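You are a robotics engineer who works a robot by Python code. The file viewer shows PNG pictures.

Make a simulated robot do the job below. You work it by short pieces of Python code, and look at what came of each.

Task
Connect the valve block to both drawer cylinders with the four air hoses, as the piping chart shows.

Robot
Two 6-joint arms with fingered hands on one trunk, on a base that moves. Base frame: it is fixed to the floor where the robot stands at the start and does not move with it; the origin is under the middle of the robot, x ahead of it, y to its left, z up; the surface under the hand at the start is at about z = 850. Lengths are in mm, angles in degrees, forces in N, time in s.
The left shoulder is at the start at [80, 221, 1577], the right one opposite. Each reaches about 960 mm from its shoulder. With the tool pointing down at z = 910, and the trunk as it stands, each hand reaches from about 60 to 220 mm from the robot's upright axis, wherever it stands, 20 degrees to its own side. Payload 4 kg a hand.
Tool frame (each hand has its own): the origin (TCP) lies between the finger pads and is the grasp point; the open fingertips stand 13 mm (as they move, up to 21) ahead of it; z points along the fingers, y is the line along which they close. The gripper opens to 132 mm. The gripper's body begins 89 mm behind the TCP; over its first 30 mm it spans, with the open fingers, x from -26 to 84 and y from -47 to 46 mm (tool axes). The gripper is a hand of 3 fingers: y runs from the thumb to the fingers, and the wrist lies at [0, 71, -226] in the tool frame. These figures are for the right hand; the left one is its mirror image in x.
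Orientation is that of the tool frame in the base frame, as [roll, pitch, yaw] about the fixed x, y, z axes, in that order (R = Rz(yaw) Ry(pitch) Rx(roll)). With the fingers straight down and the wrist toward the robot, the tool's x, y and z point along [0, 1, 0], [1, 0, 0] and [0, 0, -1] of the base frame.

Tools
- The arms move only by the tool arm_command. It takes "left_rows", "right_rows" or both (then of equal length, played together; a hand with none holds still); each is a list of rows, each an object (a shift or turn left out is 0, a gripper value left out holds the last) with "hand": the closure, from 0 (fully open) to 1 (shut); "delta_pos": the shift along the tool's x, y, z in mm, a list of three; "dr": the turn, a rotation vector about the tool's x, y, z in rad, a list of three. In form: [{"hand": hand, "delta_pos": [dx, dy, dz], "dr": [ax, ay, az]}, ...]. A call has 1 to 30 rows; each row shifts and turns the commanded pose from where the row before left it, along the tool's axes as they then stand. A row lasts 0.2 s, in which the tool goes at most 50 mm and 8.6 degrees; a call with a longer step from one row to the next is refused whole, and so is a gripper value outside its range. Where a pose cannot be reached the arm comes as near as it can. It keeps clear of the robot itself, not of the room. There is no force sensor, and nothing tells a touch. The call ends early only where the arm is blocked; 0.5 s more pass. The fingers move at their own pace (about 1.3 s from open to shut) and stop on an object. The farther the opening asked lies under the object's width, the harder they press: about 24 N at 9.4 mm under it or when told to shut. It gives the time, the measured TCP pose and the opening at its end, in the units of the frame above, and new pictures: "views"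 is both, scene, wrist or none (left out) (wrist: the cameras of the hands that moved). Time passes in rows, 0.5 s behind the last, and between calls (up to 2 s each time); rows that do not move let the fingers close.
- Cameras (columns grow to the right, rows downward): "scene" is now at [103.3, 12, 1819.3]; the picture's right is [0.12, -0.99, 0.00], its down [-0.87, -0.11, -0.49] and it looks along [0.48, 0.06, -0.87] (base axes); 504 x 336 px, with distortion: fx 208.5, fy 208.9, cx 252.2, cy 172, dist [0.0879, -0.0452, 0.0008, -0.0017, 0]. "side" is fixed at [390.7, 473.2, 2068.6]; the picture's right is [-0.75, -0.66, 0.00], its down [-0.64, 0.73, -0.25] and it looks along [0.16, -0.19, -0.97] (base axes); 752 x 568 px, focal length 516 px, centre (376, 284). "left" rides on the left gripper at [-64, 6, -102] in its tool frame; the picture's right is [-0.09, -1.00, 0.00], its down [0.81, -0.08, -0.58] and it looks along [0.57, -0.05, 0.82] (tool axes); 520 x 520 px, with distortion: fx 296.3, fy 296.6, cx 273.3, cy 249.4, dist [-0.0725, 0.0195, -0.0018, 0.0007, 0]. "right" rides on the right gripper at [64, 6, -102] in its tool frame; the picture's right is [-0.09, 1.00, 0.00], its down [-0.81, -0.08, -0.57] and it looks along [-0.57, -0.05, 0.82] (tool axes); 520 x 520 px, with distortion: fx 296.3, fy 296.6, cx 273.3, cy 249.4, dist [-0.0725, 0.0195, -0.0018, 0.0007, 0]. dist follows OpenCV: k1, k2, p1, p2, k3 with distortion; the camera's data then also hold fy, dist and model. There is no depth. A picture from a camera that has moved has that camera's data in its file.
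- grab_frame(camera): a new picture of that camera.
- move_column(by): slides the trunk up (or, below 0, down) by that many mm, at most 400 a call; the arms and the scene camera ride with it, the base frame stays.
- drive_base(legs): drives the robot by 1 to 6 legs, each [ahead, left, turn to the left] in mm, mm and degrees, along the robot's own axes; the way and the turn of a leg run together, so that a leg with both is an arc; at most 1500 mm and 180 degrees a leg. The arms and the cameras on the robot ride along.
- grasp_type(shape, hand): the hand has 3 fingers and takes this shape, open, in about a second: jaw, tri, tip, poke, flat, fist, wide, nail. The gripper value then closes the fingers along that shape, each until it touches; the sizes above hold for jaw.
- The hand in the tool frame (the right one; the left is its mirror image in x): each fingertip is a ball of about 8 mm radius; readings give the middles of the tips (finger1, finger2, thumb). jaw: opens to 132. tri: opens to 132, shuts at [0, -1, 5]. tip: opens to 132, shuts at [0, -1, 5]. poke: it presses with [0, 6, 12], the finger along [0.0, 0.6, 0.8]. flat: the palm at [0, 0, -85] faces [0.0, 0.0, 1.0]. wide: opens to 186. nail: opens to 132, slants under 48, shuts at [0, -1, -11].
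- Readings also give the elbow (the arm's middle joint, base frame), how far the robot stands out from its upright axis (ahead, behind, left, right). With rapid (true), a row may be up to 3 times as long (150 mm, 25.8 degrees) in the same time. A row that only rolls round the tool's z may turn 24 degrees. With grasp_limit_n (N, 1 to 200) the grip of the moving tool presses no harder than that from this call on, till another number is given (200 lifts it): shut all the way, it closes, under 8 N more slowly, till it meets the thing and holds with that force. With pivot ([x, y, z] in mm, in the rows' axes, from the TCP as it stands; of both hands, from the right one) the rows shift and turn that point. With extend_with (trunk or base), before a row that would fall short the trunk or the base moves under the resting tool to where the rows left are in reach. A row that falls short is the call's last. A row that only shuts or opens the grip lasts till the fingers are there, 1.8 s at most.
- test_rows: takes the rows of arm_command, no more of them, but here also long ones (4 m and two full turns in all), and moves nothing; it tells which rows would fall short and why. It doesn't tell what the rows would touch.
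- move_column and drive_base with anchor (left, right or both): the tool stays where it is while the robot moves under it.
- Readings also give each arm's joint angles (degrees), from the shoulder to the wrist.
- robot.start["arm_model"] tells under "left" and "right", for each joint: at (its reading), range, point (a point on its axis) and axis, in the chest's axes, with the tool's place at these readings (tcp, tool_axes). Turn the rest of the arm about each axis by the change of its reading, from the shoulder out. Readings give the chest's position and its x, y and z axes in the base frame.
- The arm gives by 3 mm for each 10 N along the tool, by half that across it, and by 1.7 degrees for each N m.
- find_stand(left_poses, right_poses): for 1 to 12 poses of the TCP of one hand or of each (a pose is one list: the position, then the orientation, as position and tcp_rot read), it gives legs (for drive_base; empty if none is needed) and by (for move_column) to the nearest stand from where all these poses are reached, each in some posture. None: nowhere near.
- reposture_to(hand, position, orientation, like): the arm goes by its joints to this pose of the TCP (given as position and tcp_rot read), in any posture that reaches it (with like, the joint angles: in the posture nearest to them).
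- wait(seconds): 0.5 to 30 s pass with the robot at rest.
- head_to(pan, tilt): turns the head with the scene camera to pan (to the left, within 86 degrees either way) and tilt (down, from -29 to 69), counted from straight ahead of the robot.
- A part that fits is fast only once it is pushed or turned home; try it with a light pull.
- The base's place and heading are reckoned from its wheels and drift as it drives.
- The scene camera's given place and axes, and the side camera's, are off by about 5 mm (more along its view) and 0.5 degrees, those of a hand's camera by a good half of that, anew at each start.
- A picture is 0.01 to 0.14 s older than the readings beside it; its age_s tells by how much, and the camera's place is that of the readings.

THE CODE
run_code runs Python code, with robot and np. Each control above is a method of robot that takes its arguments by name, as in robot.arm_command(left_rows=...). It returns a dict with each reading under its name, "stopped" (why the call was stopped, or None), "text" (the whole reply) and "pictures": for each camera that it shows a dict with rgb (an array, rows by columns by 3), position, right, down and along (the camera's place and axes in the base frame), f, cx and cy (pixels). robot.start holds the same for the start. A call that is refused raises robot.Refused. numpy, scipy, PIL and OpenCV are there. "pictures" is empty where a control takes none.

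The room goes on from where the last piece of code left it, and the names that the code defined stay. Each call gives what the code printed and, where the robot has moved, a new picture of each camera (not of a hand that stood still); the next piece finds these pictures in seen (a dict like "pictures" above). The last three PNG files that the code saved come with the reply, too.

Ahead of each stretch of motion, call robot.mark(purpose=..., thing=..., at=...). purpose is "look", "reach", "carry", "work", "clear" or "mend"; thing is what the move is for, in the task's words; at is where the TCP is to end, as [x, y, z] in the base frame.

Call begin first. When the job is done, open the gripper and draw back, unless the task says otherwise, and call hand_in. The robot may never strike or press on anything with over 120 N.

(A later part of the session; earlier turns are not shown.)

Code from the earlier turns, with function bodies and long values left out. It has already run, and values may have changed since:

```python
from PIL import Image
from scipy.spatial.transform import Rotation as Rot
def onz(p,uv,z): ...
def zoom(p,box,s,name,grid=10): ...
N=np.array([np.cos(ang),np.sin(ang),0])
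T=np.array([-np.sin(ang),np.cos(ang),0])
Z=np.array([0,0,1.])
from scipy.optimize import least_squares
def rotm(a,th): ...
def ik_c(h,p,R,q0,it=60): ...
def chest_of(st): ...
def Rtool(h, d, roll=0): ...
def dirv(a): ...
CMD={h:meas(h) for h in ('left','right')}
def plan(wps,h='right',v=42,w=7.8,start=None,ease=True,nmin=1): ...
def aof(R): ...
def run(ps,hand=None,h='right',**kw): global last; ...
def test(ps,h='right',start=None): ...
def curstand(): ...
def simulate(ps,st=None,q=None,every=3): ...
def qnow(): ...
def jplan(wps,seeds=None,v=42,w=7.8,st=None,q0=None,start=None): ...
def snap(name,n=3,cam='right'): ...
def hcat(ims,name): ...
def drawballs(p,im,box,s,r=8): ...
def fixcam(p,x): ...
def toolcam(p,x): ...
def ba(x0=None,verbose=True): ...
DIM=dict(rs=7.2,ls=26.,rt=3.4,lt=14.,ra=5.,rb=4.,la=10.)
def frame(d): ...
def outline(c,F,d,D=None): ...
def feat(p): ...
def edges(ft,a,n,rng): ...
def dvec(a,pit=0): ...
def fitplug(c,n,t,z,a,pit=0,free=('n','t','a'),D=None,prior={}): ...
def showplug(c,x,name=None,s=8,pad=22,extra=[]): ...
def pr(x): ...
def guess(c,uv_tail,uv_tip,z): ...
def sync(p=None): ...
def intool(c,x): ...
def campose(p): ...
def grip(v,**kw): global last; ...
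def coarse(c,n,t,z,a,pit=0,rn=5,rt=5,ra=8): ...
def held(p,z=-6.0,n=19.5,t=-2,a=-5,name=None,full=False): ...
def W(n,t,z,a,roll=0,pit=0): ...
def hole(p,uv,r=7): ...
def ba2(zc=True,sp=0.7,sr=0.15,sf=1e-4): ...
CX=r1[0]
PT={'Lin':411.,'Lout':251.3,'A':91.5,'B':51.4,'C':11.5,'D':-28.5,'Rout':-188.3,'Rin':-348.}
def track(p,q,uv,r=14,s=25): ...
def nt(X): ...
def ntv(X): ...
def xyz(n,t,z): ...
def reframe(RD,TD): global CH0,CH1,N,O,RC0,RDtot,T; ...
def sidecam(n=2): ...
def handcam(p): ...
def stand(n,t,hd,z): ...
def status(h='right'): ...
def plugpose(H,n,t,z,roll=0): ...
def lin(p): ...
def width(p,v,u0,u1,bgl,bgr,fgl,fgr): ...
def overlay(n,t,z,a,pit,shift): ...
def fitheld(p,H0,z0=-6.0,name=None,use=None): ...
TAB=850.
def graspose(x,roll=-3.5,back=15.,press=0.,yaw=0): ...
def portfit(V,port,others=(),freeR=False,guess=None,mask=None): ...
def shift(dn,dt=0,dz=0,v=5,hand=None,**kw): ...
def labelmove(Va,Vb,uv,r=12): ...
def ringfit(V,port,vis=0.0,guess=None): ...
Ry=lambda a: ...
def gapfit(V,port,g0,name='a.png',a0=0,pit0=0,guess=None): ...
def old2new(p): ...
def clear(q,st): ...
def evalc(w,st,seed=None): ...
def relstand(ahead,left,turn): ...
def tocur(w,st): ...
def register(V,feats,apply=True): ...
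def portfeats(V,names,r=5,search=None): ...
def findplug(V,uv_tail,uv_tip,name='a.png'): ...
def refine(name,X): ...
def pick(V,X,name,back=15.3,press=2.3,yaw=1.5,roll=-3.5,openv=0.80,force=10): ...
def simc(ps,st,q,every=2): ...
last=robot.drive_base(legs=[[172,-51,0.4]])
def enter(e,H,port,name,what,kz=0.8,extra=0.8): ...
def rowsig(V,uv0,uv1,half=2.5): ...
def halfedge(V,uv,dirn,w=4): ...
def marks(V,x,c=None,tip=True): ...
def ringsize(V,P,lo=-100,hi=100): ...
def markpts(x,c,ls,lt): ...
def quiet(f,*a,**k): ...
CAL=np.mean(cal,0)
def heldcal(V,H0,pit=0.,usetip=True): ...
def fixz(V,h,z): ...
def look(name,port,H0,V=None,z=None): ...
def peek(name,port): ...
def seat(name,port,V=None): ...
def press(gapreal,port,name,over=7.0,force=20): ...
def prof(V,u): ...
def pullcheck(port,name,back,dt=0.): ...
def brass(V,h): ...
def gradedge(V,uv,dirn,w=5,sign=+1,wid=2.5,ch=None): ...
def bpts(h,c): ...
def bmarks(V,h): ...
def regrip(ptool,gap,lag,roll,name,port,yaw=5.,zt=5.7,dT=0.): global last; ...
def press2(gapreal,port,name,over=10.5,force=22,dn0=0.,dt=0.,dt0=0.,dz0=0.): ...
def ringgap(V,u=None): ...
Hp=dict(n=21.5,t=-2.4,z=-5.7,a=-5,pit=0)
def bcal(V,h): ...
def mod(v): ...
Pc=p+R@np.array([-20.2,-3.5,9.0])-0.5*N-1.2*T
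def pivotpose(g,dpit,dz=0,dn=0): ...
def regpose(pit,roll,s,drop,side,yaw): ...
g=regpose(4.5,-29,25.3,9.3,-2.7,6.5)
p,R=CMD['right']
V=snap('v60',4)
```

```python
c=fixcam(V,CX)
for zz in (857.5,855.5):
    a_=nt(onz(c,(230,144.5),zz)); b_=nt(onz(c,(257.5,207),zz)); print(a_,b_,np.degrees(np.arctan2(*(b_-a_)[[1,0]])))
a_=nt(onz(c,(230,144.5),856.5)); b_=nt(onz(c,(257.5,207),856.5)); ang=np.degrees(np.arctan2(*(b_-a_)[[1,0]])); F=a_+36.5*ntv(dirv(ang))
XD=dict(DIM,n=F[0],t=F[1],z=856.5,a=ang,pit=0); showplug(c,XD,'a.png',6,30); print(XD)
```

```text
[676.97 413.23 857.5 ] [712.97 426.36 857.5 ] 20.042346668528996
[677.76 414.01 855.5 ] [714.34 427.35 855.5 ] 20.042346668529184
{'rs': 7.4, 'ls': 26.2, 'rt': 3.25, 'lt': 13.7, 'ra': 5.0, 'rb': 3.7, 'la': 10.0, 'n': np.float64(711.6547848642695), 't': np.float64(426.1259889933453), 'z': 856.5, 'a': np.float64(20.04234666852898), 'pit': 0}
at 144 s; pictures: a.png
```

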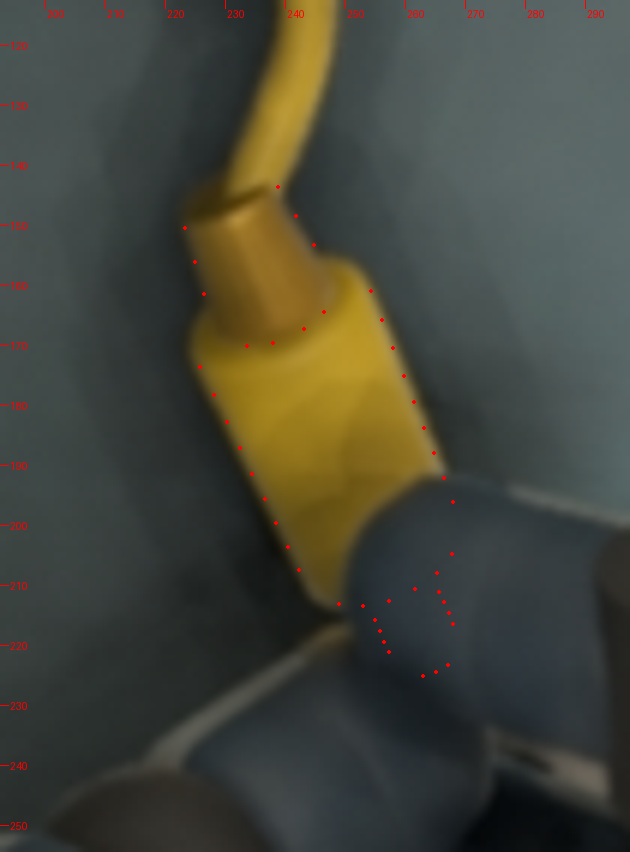

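```python
def gposep(x,roll,back,press,pit,yaw=0):
    R=Rtool('right',dirv(x['a']+yaw),roll); R=rotm(dirv(x['a']+yaw+90),-np.radians(pit))@R
    balls=np.array([[12.3,14,4.9],[-11.8,14,4.9],[0,-15.5,4.0]]); pc=np.array([0,-0.8,4.5])
    p=xyz(x['n'],x['t'],0)-back*dirv(x['a'])-R@pc; p[2]=TAB+8.3-(balls@R.T)[:,2].min()-press
    return p,R
seed=[-40,35,35,-10,-80,-30]
def ev(g,st):
    c_,Rz=chest_of(st); q,e=ik_c('right',Rz.T@(g[0]+[0,0,5]-c_),Rz.T@g[1],seed)
    return (clear(q,st),q) if e<1.0 else (None,q)
res=[]
for pit in (0,-3):
  for roll in (-3.5,-8):
    g=gposep(XD,roll,15,2,pit)
    for n in (275,295):
      for t in (110,160,210,260,320,380):
        for hd in (10,21,35):
          for z in (1577,1560,1540,1520,1500):
            cl,q=ev(g,stand(n,t,hd,z))
            if cl is not None and q[2]>20: res.append((round(cl),pit,roll,n,t,hd,z,q.round().astype(int).tolist()))
for pit in (0,-3):
  for roll in (-3.5,-8):
    for r in sorted([r for r in res if r[1]==pit and r[2]==roll],reverse=True)[:8]: print(r)
```

```text
(10, 0, -3.5, 295, 110, 35, 1560, [-34, 34, 32, -23, -95, -37])
(10, 0, -3.5, 275, 110, 35, 1560, [-32, 37, 25, -24, -91, -37])
(7, 0, -3.5, 295, 160, 21, 1560, [-44, 37, 25, -25, -90, -39])
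(6, 0, -3.5, 295, 110, 21, 1500, [-46, 43, 26, -24, -97, -40])
(5, 0, -3.5, 295, 160, 35, 1577, [-32, 23, 47, -24, -98, -41])
(4, 0, -3.5, 275, 160, 35, 1577, [-30, 25, 44, -25, -96, -42])
(4, 0, -3.5, 275, 110, 35, 1540, [-32, 33, 37, -24, -98, -41])
(3, 0, -3.5, 295, 160, 21, 1540, [-44, 33, 37, -25, -97, -42])
(16, 0, -8, 295, 110, 35, 1577, [-33, 31, 34, -21, -90, -38])
(16, 0, -8, 275, 110, 35, 1577, [-31, 35, 28, -22, -87, -39])
(13, 0, -8, 295, 160, 21, 1577, [-42, 35, 27, -23, -86, -40])
(12, 0, -8, 295, 110, 21, 1520, [-45, 40, 28, -22, -93, -41])
(12, 0, -8, 275, 110, 35, 1560, [-31, 31, 38, -22, -93, -41])
(9, 0, -8, 295, 160, 21, 1560, [-42, 31, 38, -23, -92, -43])
(9, 0, -8, 295, 110, 35, 1560, [-33, 29, 42, -21, -95, -40])
(9, 0, -8, 275, 160, 21, 1560, [-40, 34, 32, -23, -89, -43])
(22, -3, -3.5, 295, 110, 35, 1560, [-33, 38, 24, -22, -92, -38])
(15, -3, -3.5, 275, 160, 35, 1577, [-29, 28, 40, -24, -96, -44])
(14, -3, -3.5, 275, 160, 21, 1540, [-41, 40, 23, -24, -92, -44])
(13, -3, -3.5, 295, 160, 21, 1540, [-43, 36, 32, -24, -96, -44])
(13, -3, -3.5, 275, 110, 35, 1540, [-31, 36, 32, -23, -97, -42])
(12, -3, -3.5, 295, 210, 21, 1577, [-40, 28, 39, -25, -94, -45])
(12, -3, -3.5, 295, 160, 10, 1500, [-52, 45, 22, -25, -95, -45])
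(11, -3, -3.5, 275, 210, 21, 1577, [-38, 31, 33, -26, -92, -46])
(28, -3, -8, 295, 110, 35, 1577, [-32, 35, 27, -19, -89, -39])
(23, -3, -8, 275, 110, 35, 1560, [-30, 34, 32, -20, -92, -42])
(22, -3, -8, 275, 160, 21, 1560, [-40, 39, 23, -22, -87, -44])
(21, -3, -8, 295, 160, 21, 1560, [-41, 34, 32, -21, -91, -44])
(18, -3, -8, 295, 160, 10, 1520, [-50, 43, 24, -22, -91, -46])
(18, -3, -8, 295, 110, 35, 1560, [-32, 31, 37, -19, -95, -41])
(16, -3, -8, 275, 210, 10, 1560, [-46, 38, 25, -24, -86, -48])
(15, -3, -8, 295, 210, 10, 1560, [-48, 33, 34, -23, -90, -48])
at 144 s; pictures: none, as the robot has not moved
```

```python
res=[]
for pit in (-5,-7):
    g=gposep(XD,-7,15,2,pit)
    Hh=dict(n=16,t=-0.8,z=-7,a=0,pit=-pit)
    for n in (275,288):
      for t in (64,90,120,150):
        for hd in (21,28,35,42,50):
          for z in (1577,1560,1540,1520):
            st=stand(n,t,hd,z); cl,q=ev(g,st)
            if cl is None or q[2]<22 or cl<18: continue
            best=None
            for roll in (-7,-12,-18):
                r=[ev(plugpose(h,nn,412,900,roll),st) for h,nn in ((Hh,706),(Hh,726),(Hp,741))]
                if all(x[0] is not None for x in r):
                    sc=(round(min(x[0] for x in r)),roll,round(min(x[1][2] for x in r)),round(min(x[1][4] for x in r)))
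                    if best is None or sc[0]>best[0]: best=sc
            res.append((round(cl),pit,n,t,hd,z,q.round().astype(int).tolist(),best))
for r in sorted(res,reverse=True): print(r)
print(last['text'])
```

```text
(42, -7, 288, 64, 50, 1577, [-17, 35, 26, -17, -91, -41], (33, -7, 50, -111))
(35, -5, 288, 90, 42, 1577, [-25, 36, 24, -19, -89, -40], (35, -7, 48, -109))
(35, -5, 288, 64, 50, 1577, [-18, 32, 32, -18, -93, -40], (32, -7, 51, -110))
(35, -7, 275, 150, 28, 1560, [-33, 38, 24, -20, -90, -46], (22, -7, 47, -111))
(35, -7, 275, 120, 35, 1560, [-28, 37, 26, -19, -92, -45], (23, -7, 48, -111))
(34, -5, 275, 64, 50, 1577, [-17, 35, 28, -19, -91, -40], (33, -7, 49, -110))
(34, -7, 288, 64, 42, 1540, [-25, 40, 25, -17, -94, -42], (21, -7, 48, -114))
(34, -7, 275, 90, 42, 1560, [-23, 37, 27, -18, -93, -43], (24, -7, 49, -112))
(33, -5, 288, 120, 35, 1577, [-30, 37, 23, -19, -88, -41], (34, -7, 47, -109))
(31, -5, 288, 150, 28, 1577, [-35, 37, 22, -20, -87, -42], (33, -7, 46, -108))
(30, -7, 288, 90, 42, 1560, [-24, 34, 32, -18, -95, -43], (23, -7, 51, -113))
(29, -5, 275, 64, 42, 1540, [-25, 39, 26, -19, -94, -41], (22, -7, 47, -113))
(29, -7, 288, 120, 35, 1560, [-29, 35, 31, -19, -94, -44], (22, -7, 51, -112))
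(27, -5, 288, 90, 35, 1540, [-31, 39, 27, -19, -94, -42], (21, -7, 48, -113))
(27, -7, 288, 150, 28, 1560, [-34, 35, 30, -20, -93, -46], (20, -7, 50, -112))
(26, -7, 275, 150, 35, 1577, [-27, 31, 35, -20, -93, -47], (23, -7, 53, -111))
(26, -7, 275, 120, 42, 1577, [-22, 30, 36, -19, -94, -45], (24, -7, 54, -111))
(26, -7, 275, 64, 50, 1560, [-16, 33, 34, -18, -96, -43], (22, -7, 53, -113))
(25, -5, 288, 120, 28, 1540, [-36, 39, 27, -20, -93, -43], (19, -7, 47, -112))
(25, -5, 275, 120, 35, 1560, [-29, 34, 32, -20, -93, -44], (23, -7, 50, -111))
(25, -5, 275, 90, 42, 1560, [-24, 34, 32, -19, -94, -43], (23, -7, 51, -112))
(24, -5, 288, 150, 21, 1540, [-41, 39, 27, -21, -92, -45], (18, -7, 46, -112))
(24, -5, 288, 64, 42, 1540, [-26, 37, 31, -18, -96, -41], (20, -7, 50, -114))
(24, -5, 275, 150, 28, 1560, [-34, 35, 31, -21, -92, -46], (22, -7, 49, -111))
(24, -7, 288, 120, 42, 1577, [-23, 28, 39, -18, -96, -44], (23, -7, 56, -112))
(24, -7, 288, 64, 50, 1560, [-17, 31, 37, -17, -97, -42], (21, -7, 55, -114))
(24, -7, 275, 90, 50, 1577, [-15, 28, 39, -18, -96, -44], (23, -7, 56, -112))
(23, -7, 288, 150, 35, 1577, [-28, 29, 38, -19, -95, -46], (22, -7, 55, -112))
(23, -7, 288, 90, 50, 1577, [-16, 27, 41, -18, -97, -43], (23, -7, 58, -113))
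(22, -5, 288, 90, 42, 1560, [-25, 32, 36, -19, -96, -42], (23, -7, 53, -113))
(20, -5, 288, 120, 35, 1560, [-30, 32, 35, -20, -95, -43], (21, -7, 52, -112))
(20, -5, 275, 150, 35, 1577, [-27, 28, 38, -21, -94, -46], (23, -7, 54, -111))
(20, -5, 275, 120, 42, 1577, [-22, 28, 39, -20, -95, -44], (23, -7, 55, -111))
(19, -5, 288, 150, 28, 1560, [-35, 32, 35, -20, -94, -45], (20, -7, 52, -112))
(19, -5, 275, 64, 50, 1560, [-17, 31, 38, -19, -96, -42], (21, -7, 54, -113))
time_s: 144.1
left_position: [-92.1, 1011.5, 1204.5]
left_tcp_rot: [-179.9, 0.2, 136.4]
left_gripper_width: 131.7
left_shape: jaw
left_fingertips: [[-11.6, 73.1, 4.8], [11.7, 74.1, 4.6], [0.1, -75.6, 4.3]]
left_joint angles: [56.8, 62.8, 0.0, 32.7, -36.4, -115.1, -66.9]
left_elbow: [33.9, 722.5, 1435.9]
right_position: [457.9, 672.4, 893.7]
right_tcp_rot: [151.1, 7.2, -151.2]
right_gripper_width: 0.0
right_shape: jaw
right_fingertips: [[11.5, 1.7, 4.5], [-11.9, 1.7, 5.3], [0.4, -5.8, 3.8]]
right_joint angles: [-41.4, 31.0, 0.0, 39.4, -12.1, -76.5, -26.9]
right_elbow: [446.0, 302.6, 1278.2]
right joints allow a turn about the tool's z of: [220.0, -130.0]
trunk travel left (down, up): [-830.0, 10.0]
robot x, y, heading: [219.2, 172.4, 46.2]
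stands out: [551.0, 290.0, 859.0, 318.0]
chest position: [220.3, 177.7, 1575.9]
chest axes: [[0.6897, 0.7241, -0.0026], [-0.7241, 0.6897, -0.0027], [-0.0001, 0.0037, 1.0]]
head pan, tilt: [6.9, 60.7]
at 144 s; pictures: none, as the robot has not moved
```

```python
S=sidecam(3); zoom(S,(460,220,700,470),5,'a.png',grid=20)
print(nt(S['position']))
```

```text
[ 552.46  267.13 2068.6 ]
at 144 s; pictures: a.png
```

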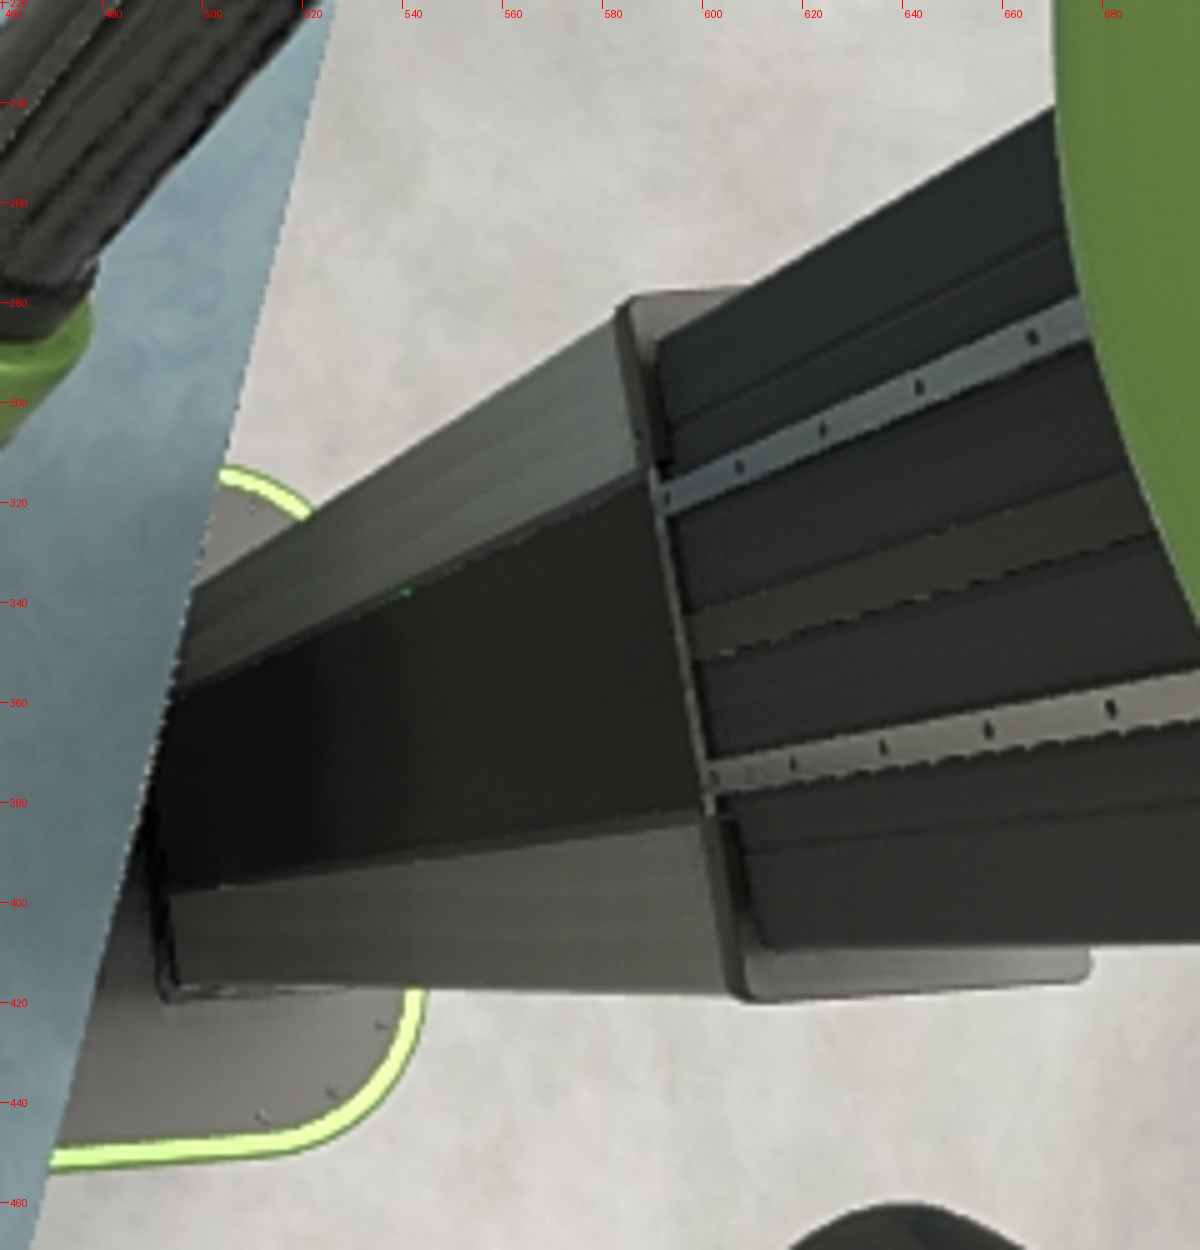

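```python
st=curstand(); hd=np.radians(st[2]); fx_=np.array([np.cos(hd),np.sin(hd),0]); fy_=np.array([-np.sin(hd),np.cos(hd),0]); b0=np.r_[st[:2],0]
for z in (700,800,850,900,950,1000):
    A_=onz(S,(583,281),z)-b0; B_=onz(S,(606,419),z)-b0
    print(z,'right corner',(A_@fx_).round(),(A_@fy_).round(),'left corner',(B_@fx_).round(),(B_@fy_).round())
```

```text
700 right corner -259.0 -226.0 left corner -257.0 141.0
800 right corner -216.0 -203.0 left corner -214.0 137.0
850 right corner -195.0 -191.0 left corner -192.0 136.0
900 right corner -173.0 -179.0 left corner -171.0 134.0
950 right corner -151.0 -168.0 left corner -149.0 132.0
1000 right corner -130.0 -156.0 left corner -128.0 130.0
at 144 s; pictures: none, as the robot has not moved
```

```python
st1=stand(286,112,37,1576); st0=curstand()
def legto(st1):
    x,y,h,z=curstand(); turn=st1[2]-h; th=np.radians(turn); d=rotm(Z,-(np.radians(h)+th/2))@np.array([st1[0]-x,st1[1]-y,0])/np.sinc(th/2/np.pi); return [float(d[0]),float(d[1]),float(turn)]
leg=legto(st1); print(leg)
g1=W(693,416,912,14,-23,-5)
for u in (0,.25,.5,.75,1):
    s_=relstand(*(np.array(leg)*u)); cl,q=ev(g1,s_); print(u,cl,q.round())
hov=gposep(XD,-7,15,-18,-6); gp=gposep(XD,-7,15,4,-6)
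print(ev(hov,st1),ev(gp,st1))
simc(plan([hov],start=g1),st1,ev(g1,st1)[1],every=1)
ps=plan([g1]); simc(ps,st0,qnow(),every=1); test(ps)
```

```text
[33.15606444519904, 36.553557769815995, 16.214081684661153]
0 None [-39.  55.   2.  -9. -68. -40.]
0.25 57.292088625726635 [-36.  36.  36.  -8. -87. -43.]
0.5 38.72067564612995 [-32.  28.  49.  -8. -93. -43.]
0.75 26.199785761295217 [-28.  22.  59.  -8. -97. -44.]
1 16.96055667840254 [-23.  17.  67.  -8. -99. -45.]
(np.float64(38.19159338489969), array([-28.11,  32.59,  35.25, -18.95, -95.94, -43.97])) (np.float64(39.05705111229233), array([-28.11,  40.73,  15.38, -18.92, -84.83, -40.17]))
0 [694. 417. 907.] [-24.  19.  63. -10. -99. -45.] err 0.0 clear 19
1 [695. 419. 897.] [-26.  23.  54. -14. -99. -45.] err 0.0 clear 24
2 [697. 420. 887.] [-27.  29.  43. -17. -98. -45.] err 0.1 clear 32
3 [698. 421. 882.] [-28.  33.  35. -19. -96. -44.] err 0.0 clear 38
min clear 19
0 [705. 415. 899.] [-41.  35.  35. -11. -77. -30.] err 0.0 clear 26
1 [700. 416. 904.] [-40.  39.  28. -10. -78. -35.] err 0.1 clear 43
2 [695. 416. 909.] [-40.  49.  10.  -9. -73. -39.] err 3.1 clear 62
3 [693. 416. 912.] [-39.  46.  17.  -8. -79. -42.] err 58.1 clear 63
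min clear 26
right hand would fall short: row 4 (row 4: the arm is stretched; short by 3.0 mm and 3.0 degrees; the last pose is in reach with the trunk moved by -150.0 mm; with extend_with the robot looks for a place from which the rows are in reach)
right fingertips at the last pose, as now bent (base frame): [[434.0, 662.0, 907.0], [453.0, 677.0, 905.0], [448.0, 664.0, 905.0]]
at 144 s; pictures: scene, side
```

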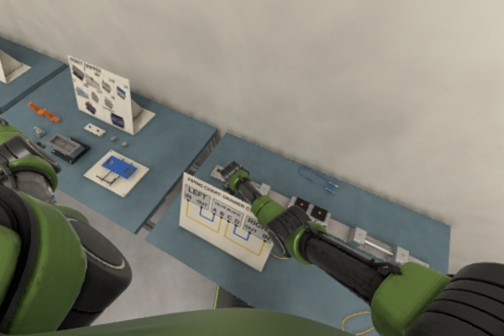

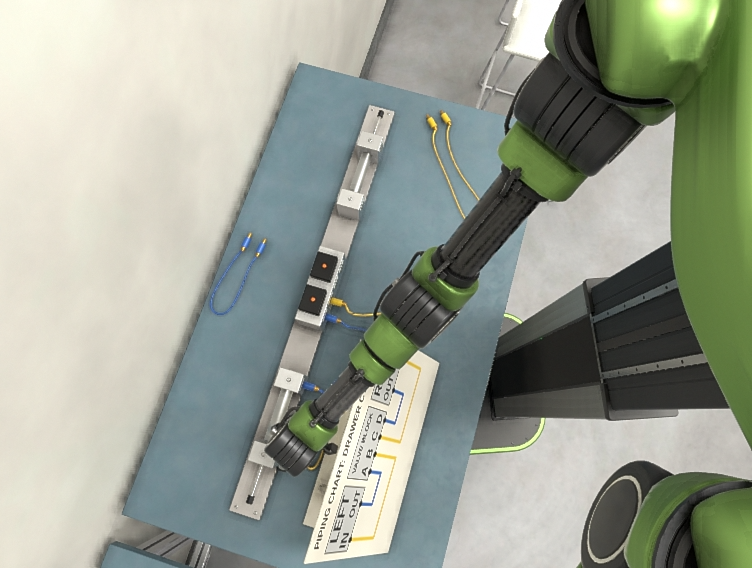

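```python
for stt in ((286,125,38),(286,135,37),(286,120,40)):
    st1=stand(*stt,1576); print(stt,ev(gp,st1),ev(hov,st1)[0])
st1=stand(286,128,38,1576); leg=legto(st1); out=[]
for z in (930,950,970):
  for n in (695,705):
    for roll in (-14,-20,-26):
      for pit in (-3,-6):
        g=W(n,414,z,12,roll,pit); r=[ev(g,relstand(*(np.array(leg)*u))) for u in (0,.5,1)]
        if all(x[0] is not None for x in r) and r[0][1][2]>24: out.append((round(min(x[0] for x in r)),z,n,roll,pit,round(r[0][1][2]),round(r[2][1][4])))
for o in sorted(out,reverse=True)[:12]: print(o)
```

```text
(286, 125, 38) (np.float64(28.68386693939391), array([-26.57,  31.49,  32.98, -19.12, -92.59, -43.34])) 26.86793287916049
(286, 135, 37) (np.float64(23.88708361394226), array([-27.03,  29.79,  35.98, -19.39, -93.66, -44.23])) 23.513645751437238
(286, 120, 40) (np.float64(25.986110244440667), array([-24.9 ,  30.25,  35.17, -18.99, -93.59, -43.36])) 25.24817316285025
(32, 970, 705, -20, -6, 33, -112)
(31, 970, 705, -20, -3, 39, -111)
(31, 970, 695, -20, -6, 37, -113)
(30, 970, 695, -20, -3, 42, -112)
(27, 970, 705, -26, -6, 43, -109)
(26, 970, 705, -26, -3, 47, -107)
(26, 970, 695, -26, -3, 50, -108)
(26, 970, 695, -26, -6, 46, -109)
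(26, 950, 695, -20, -6, 27, -110)
(25, 950, 705, -20, -3, 30, -108)
(24, 950, 695, -20, -3, 34, -108)
(22, 950, 705, -26, -6, 36, -105)
at 144 s; pictures: none, as the robot has not moved
```

```python
st1=stand(286,119,37.4,1576); leg=legto(st1); g1=W(703,414,962,12,-21,-5)
print(ev(gp,st1),[ev(g1,relstand(*(np.array(leg)*u)))[0] for u in (0,.25,.5,.75,1)])
ps=plan([W(700,414,925,7,-26,0),g1],v=30); simc(ps,curstand(),qnow(),every=1); test(ps)
robot.mark(purpose='mend',thing='get over the dropped yellow plug in front of left cylinder port IN',at=[float(v) for v in hov[0]])
run(ps,hand=0.80,grasp_limit_n=10)
last=robot.drive_base(legs=[leg],anchor='right'); print(last['stopped'],last['robot x, y, heading'],st1,last['right_joint angles'],last['chest position'])
V=snap('v61',4); CMD['right']=campose(V); print(nt(CMD['right'][0]))
Image.fromarray(V['rgb']).resize((1040,1040),Image.LANCZOS).save('r.png')
```

```text
(np.float64(35.20807961207929), array([-27.42,  34.74,  27.06, -18.98, -90.14, -42.26])) [np.float64(48.920173517676204), np.float64(48.92176768887295), np.float64(48.90988847982389), np.float64(41.17925972960714), np.float64(31.161121009348037)]
0 [703. 415. 906.] [-41.  33.  38. -11. -80. -30.] err 0.0 clear 29
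1 [700. 414. 927.] [-40.  36.  39.  -8. -86. -36.] err 0.0 clear 55
2 [701. 414. 951.] [-39.  39.  37.  -9. -92. -40.] err 0.0 clear 51
3 [703. 414. 962.] [-39.  41.  35.  -9. -94. -42.] err 0.0 clear 49
min clear 29
every row is in reach
right fingertips at the last pose, as now bent (base frame): [[444.0, 665.0, 957.0], [463.0, 680.0, 955.0], [458.0, 667.0, 955.0]]
t 145.6 stopped None | nt [703.19 411.22 958.3 ] a 11.7 | meas-cmd [ 0.19 -2.78 -3.7 ] rot [ 0.07 -0.39  0.19] | w 24.8
  tips [[11.7, 21.1, 5.9], [-12.3, 20.5, 4.7], [0.5, -22.1, 4.1]] q [-39.2, 38.9, 0.0, 38.3, -9.1, -94.5, -41.7] chest [220.3, 177.9, 1575.9]
None [209.9, 224.2, 62.8] (np.float64(205.88783435709337), np.float64(226.8164849140415), np.float64(62.814081684661154), 1576) [-21.9, 14.0, 0.0, 78.0, -9.7, -109.1, -45.1] [206.3, 229.4, 1577.4]
[700.93 409.06 959.31]
at 149 s; pictures: scene, right, left, side, r.png
```

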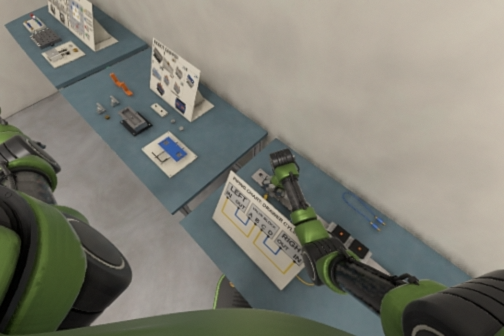

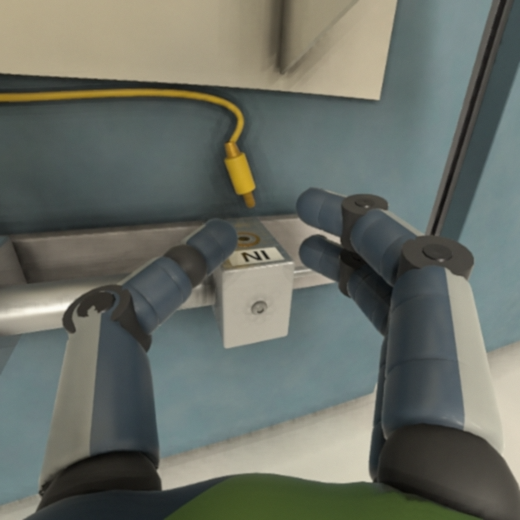

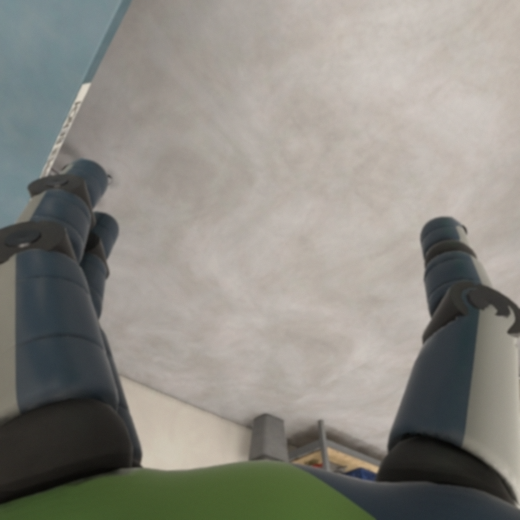

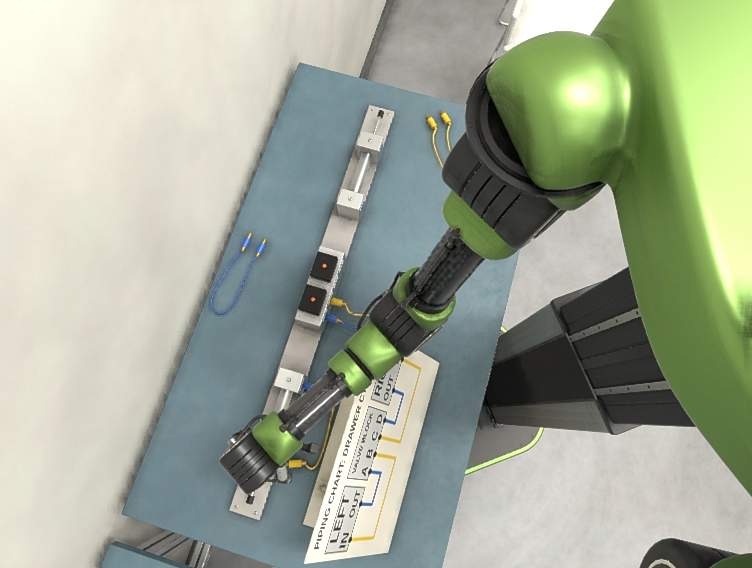

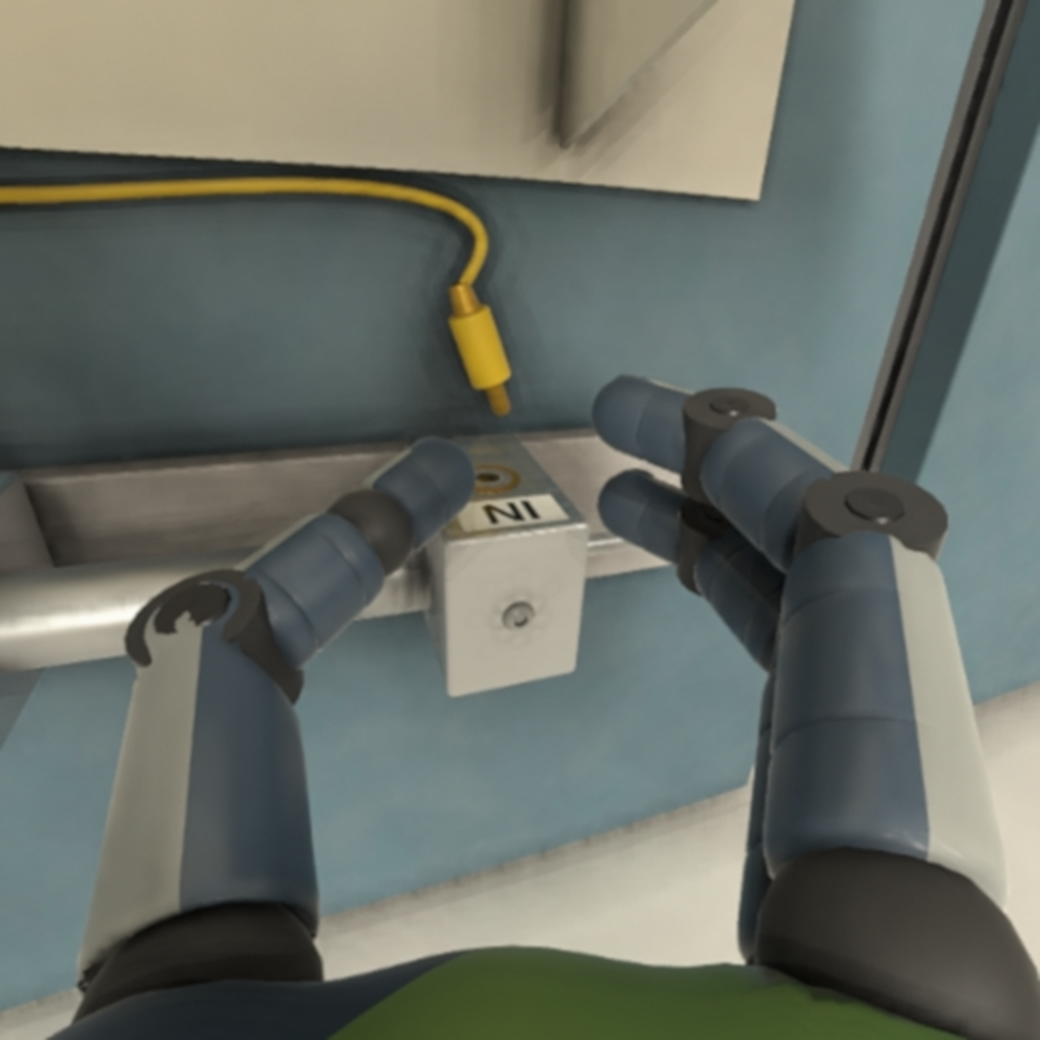

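```python
c=fixcam(V,CX); XD=findplug(V,(230,143),(250,206))
print('port',nt(onz(c,hole(V,(243.5,239),3),898.5)), 'stand',nt(np.r_[curstand()[:2],0]))
st=curstand(); hov=gposep(XD,-7,15,-18,-5.5); gp=gposep(XD,-7,15,4,-5.5); print(ev(hov,st),ev(gp,st))
ps=plan([W(698,416,925,16,-14,-5.5),hov],v=30); simc(ps,st,qnow(),every=1); test(ps+[gp])
```

```text
{'n': 707.75, 't': 427.39, 'z': 857.5, 'a': 20.53, 'pit': 0.0, 'rs': 7.4, 'ls': 26.2, 'rt': 3.25, 'lt': 13.7, 'ra': 5.0, 'rb': 3.7, 'la': 10.0, 'rms': 0.16}
port [727.82 415.55 898.5 ] stand [288.5  114.91   0.  ]
(np.float64(32.358004380303015), array([-28.49,  30.38,  38.92, -19.17, -97.11, -43.96])) (np.float64(30.925947870373577), array([-28.49,  35.46,  25.46, -19.02, -89.2 , -41.22]))
0 [700. 412. 947.] [ -23.   17.   72.  -11. -108.  -45.] err 0.0 clear 31
1 [698. 417. 921.] [ -26.   22.   61.  -15. -105.  -46.] err 0.0 clear 31
2 [695. 421. 895.] [ -28.   27.   48.  -18. -101.  -45.] err 0.1 clear 30
3 [694. 423. 882.] [-28.  30.  39. -19. -97. -44.] err 0.0 clear 32
min clear 30
every row is in reach
right fingertips at the last pose, as now bent (base frame): [[422.0, 682.0, 859.0], [438.0, 700.0, 857.0], [460.0, 661.0, 854.0]]
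at 149 s; pictures: scene, side, a.png
```

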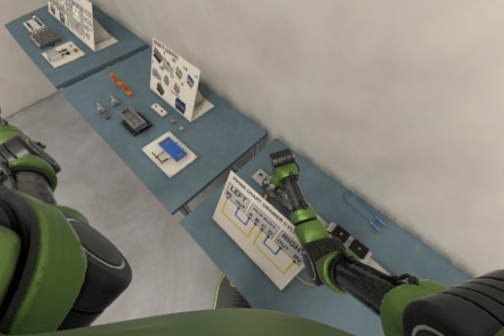

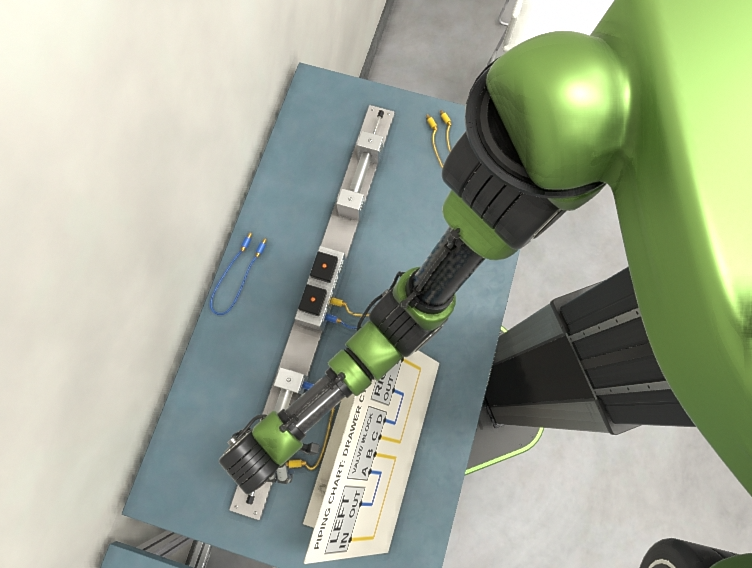

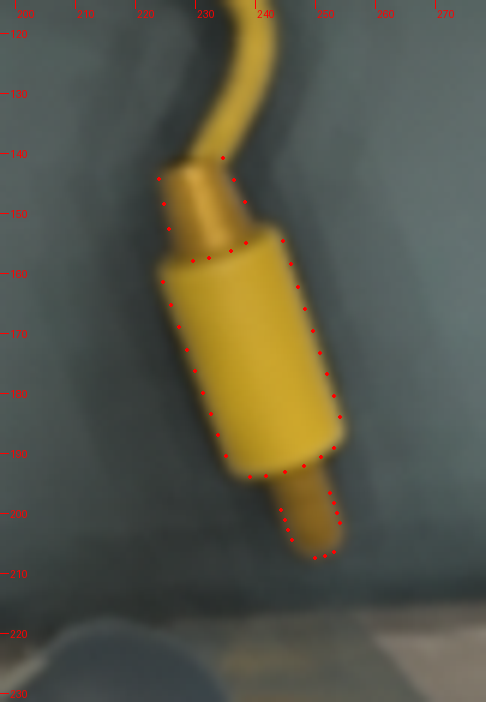

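```python
register(V,[(hole(V,(243.5,239),3),(731.3,PT['Lin'],898.5))]); XD=findplug(V,(230,143),(250,206))
hov=gposep(XD,-7,15,-18,-5.5); q_=nt(hov[0])
ps=plan([W(q_[0]+4,q_[1]-7,925,16,-14,-5.5),hov],v=30)
run(ps,hand=0.81)
V62,XY=refine('v62',XD)
```

```text
rot 0.00 shift [-3.48  4.55  0.  ] res [0. 0.]
{'n': 711.23, 't': 422.84, 'z': 857.5, 'a': 20.53, 'pit': 0.0, 'rs': 7.4, 'ls': 26.2, 'rt': 3.25, 'lt': 13.7, 'ra': 5.0, 'rb': 3.7, 'la': 10.0, 'rms': 0.16}
t 149.9 stopped None | nt [697.57 416.64 881.7 ] a 20.6 | meas-cmd [ 0.06 -1.32 -0.43] rot [-0.09 -0.09 -0.07] | w 25.2
  tips [[11.7, 21.1, 5.9], [-12.3, 20.5, 4.7], [0.5, -22.1, 4.1]] q [-28.2, 28.5, 0.0, 41.8, -19.2, -97.5, -44.5] chest [205.2, 229.0, 1576.8]
{'n': 711.9, 't': 422.88, 'z': 857.5, 'a': 20.45, 'pit': 0.0, 'rs': 7.4, 'ls': 26.2, 'rt': 3.25, 'lt': 13.7, 'ra': 5.0, 'rb': 3.7, 'la': 10.0, 'rms': 0.35}
in tool (array([-17.49,  -3.36,  21.77]), array([-1.  ,  0.01, -0.09])) tcp [697.32 418.06 881.07]
z by size 857.4
at 150 s; pictures: scene, right, side, a.png
```

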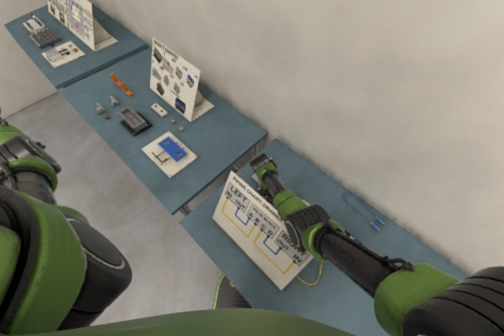

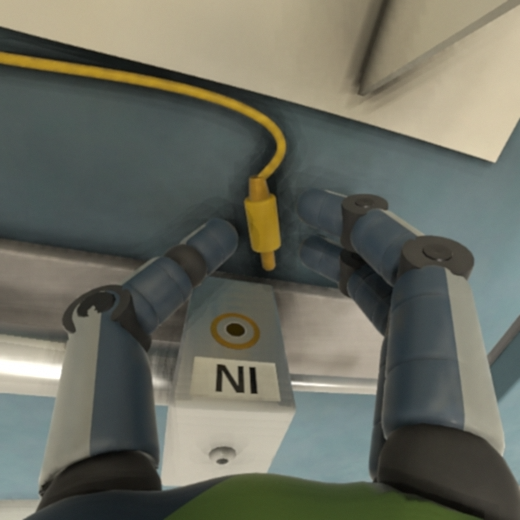

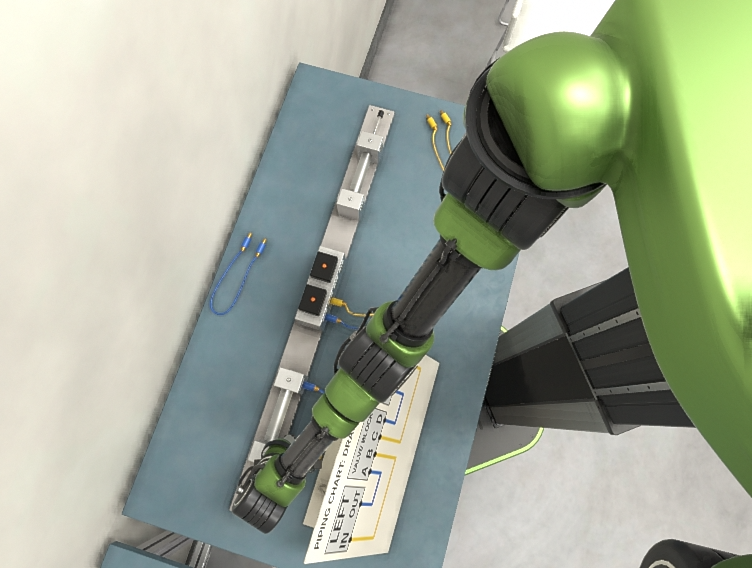

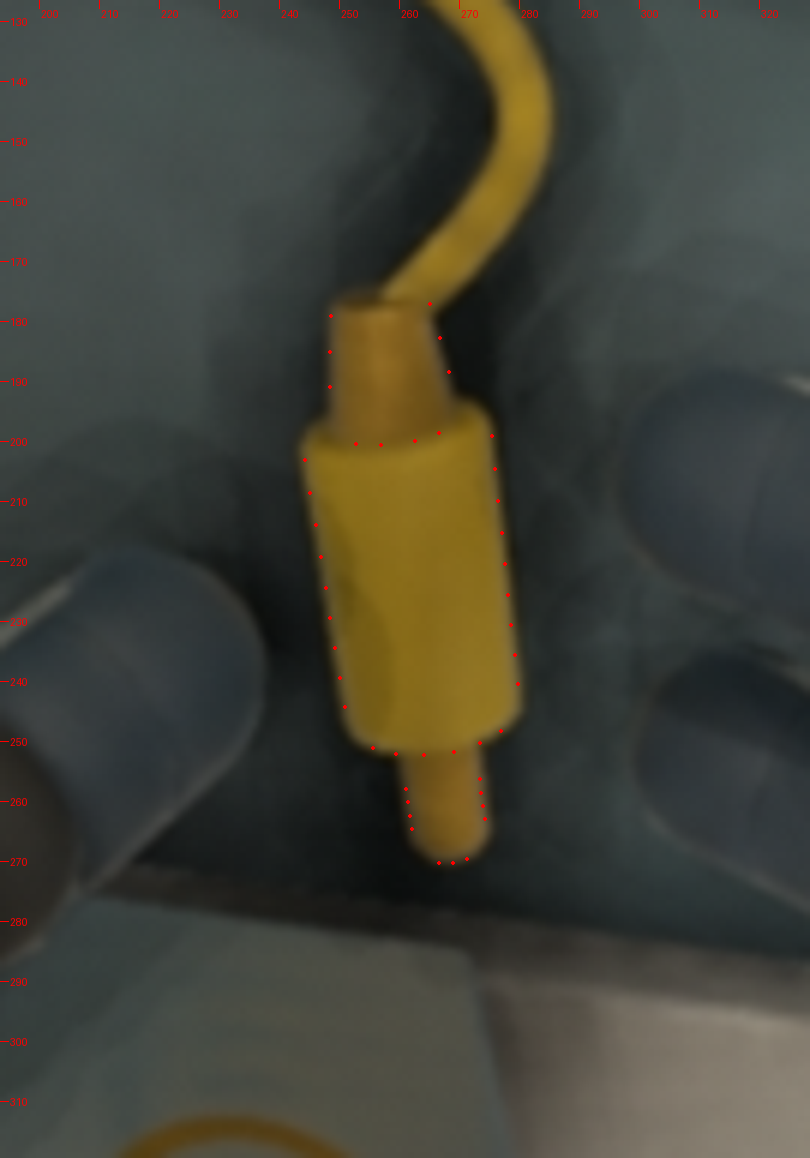

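```python
CMD['right']=campose(V62)
gp=gposep(XY,-7,16.0,3.5,-5.5,yaw=1.5); top=gposep(XY,-7,16.0,-4,-5.5,yaw=1.5); mid=gposep(XY,-7,16.0,0.5,-5.5,yaw=1.5)
run(plan([top],v=9,w=3,ease=False)+[mid,gp],hand=0.82)
V=snap('v63',4); c=handcam(V); print(nt(campose(V)[0]))
def heldfree(V,H0,pit):
    c=handcam(V); g=coarse(c,H0['n'],H0['t'],H0['z'],H0['a'],pit,rn=3,rt=3,ra=4); x=fitplug(c,g[0],g[1],g[2],g[3],pit,free=('n','t','a','z')); pr(x); showplug(c,x,'a.png',6,40); return x
x=heldfree(V,dict(n=16,t=-1,z=-5,a=-1.5),5.5); bcal(V,x)
```

```text
t 151.2 stopped None | nt [698.19 417.01 866.1 ] a 21.5 | meas-cmd [ 0.97 -0.68  5.47] rot [ 0.56 -0.05  0.45] | w 24.0
  tips [[12.0, 19.9, 5.1], [-12.1, 20.9, 5.4], [0.5, -19.0, 2.7]] q [-28.4, 32.8, 0.0, 31.2, -19.8, -91.8, -43.0] chest [205.4, 228.8, 1578.2]
[698.28 418.27 865.83]
{'n': 15.12, 't': -1.43, 'z': -6.14, 'a': -0.58, 'pit': 5.5, 'rs': 7.4, 'ls': 26.2, 'rt': 3.25, 'lt': 13.7, 'ra': 5.0, 'rb': 3.7, 'la': 10.0, 'rms': 0.35}
brass [260.66 186.77 271.48 286.03] n,z [17.19 -9.  ]
at 151 s; pictures: scene, right, side, a.png
```

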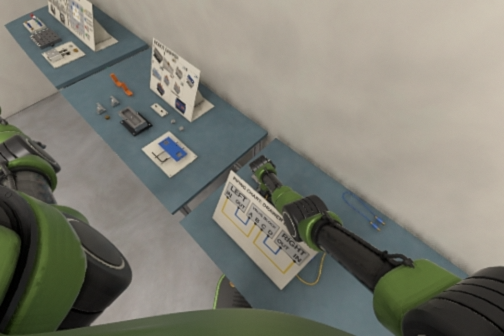

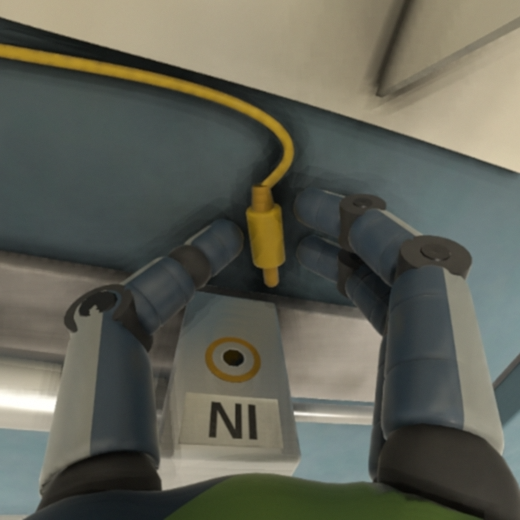

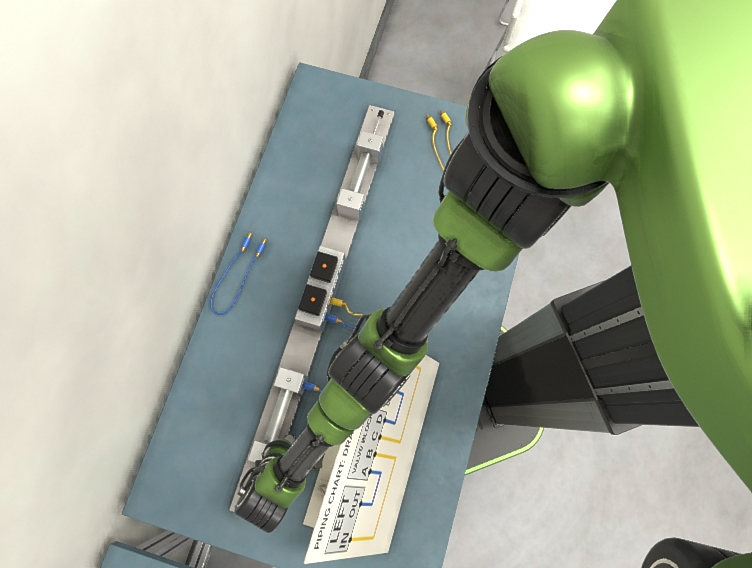

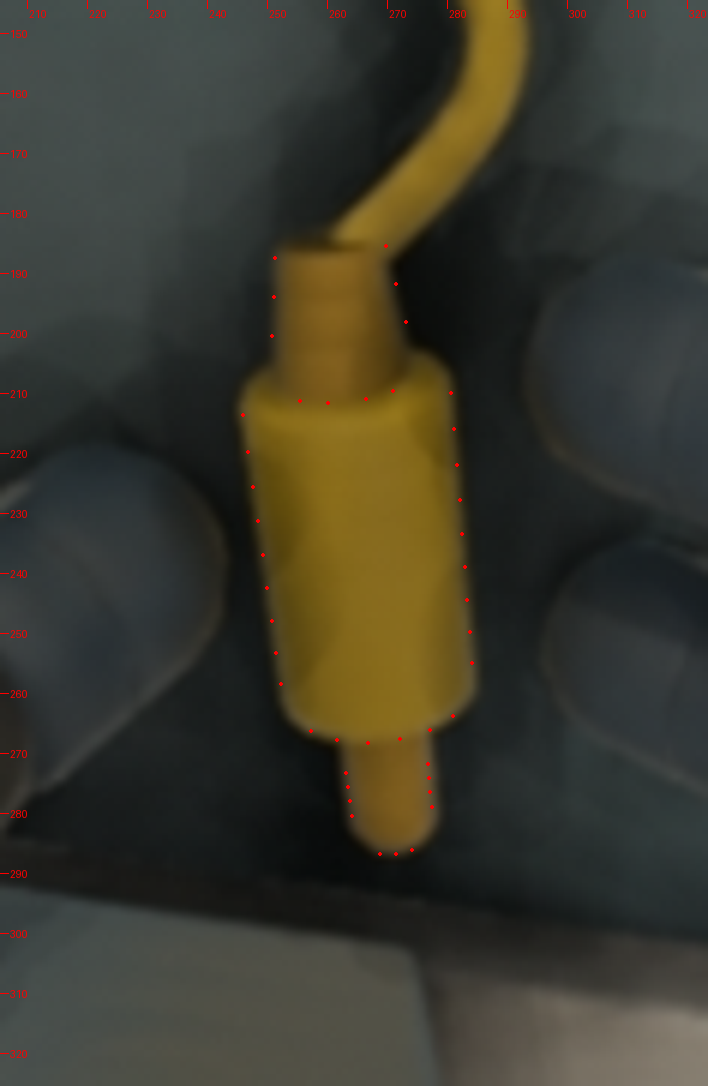

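```python
gp2=gposep(XY,-4.5,16.9,2.8,-5.5,yaw=1.5); print(ev(gp2,curstand()))
run([gp2,gp2,gp2,gp2,gp2],hand=[0.82,0.82,1.0,1.0,1.0],grasp_limit_n=11)
V=snap('v64',4); print(nt(campose(V)[0]))
def heldp(V,H0,z,pit):
    """held plug with given depth of the sleeve front and pitch"""
    h=quiet(fitheld,V,dict(H0,pit=pit),z0=z-H0['n']*np.tan(np.radians(pit))); h=dict(h,z=z,pit=pit); c=handcam(V); m=marks(V,h)
    s=least_squares(lambda v:(markpts(dict(h,n=v[0]),c,CAL[1],CAL[2])[:,1]-m[:,1]),[h['n']]); h['n']=s.x[0]; print({k:round(float(h[k]),2) for k in ('n','t','z','a','pit')},s.fun.round(2)); showplug(c,h,'a.png',6,40); return h
H=heldp(V,dict(x,n=16),-6.5,5.5); bcal(V,H)
```

```text
(None, array([-29.51,  40.96,  14.29, -20.91, -85.59, -39.52]))
t 153.1 stopped None | nt [698.77 419.39 865.4 ] a 21.7 | meas-cmd [2.47 1.84 4.72] rot [0.37 0.08 0.26] | w 14.3
  tips [[12.4, 10.3, 5.2], [-11.8, 11.3, 5.2], [0.2, -14.9, 1.5]] q [-29.2, 37.8, 0.0, 21.0, -21.0, -88.9, -40.8] chest [204.9, 228.9, 1577.3]
[698.79 418.92 863.91]
{'n': 16.9, 't': -3.02, 'z': -6.5, 'a': -1.77, 'pit': 5.5} [-1.28  0.96  0.72]
brass [258.92 188.53 268.08 289.07] n,z [16.79 -6.57]
at 153 s; pictures: scene, right, side, a.png
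```

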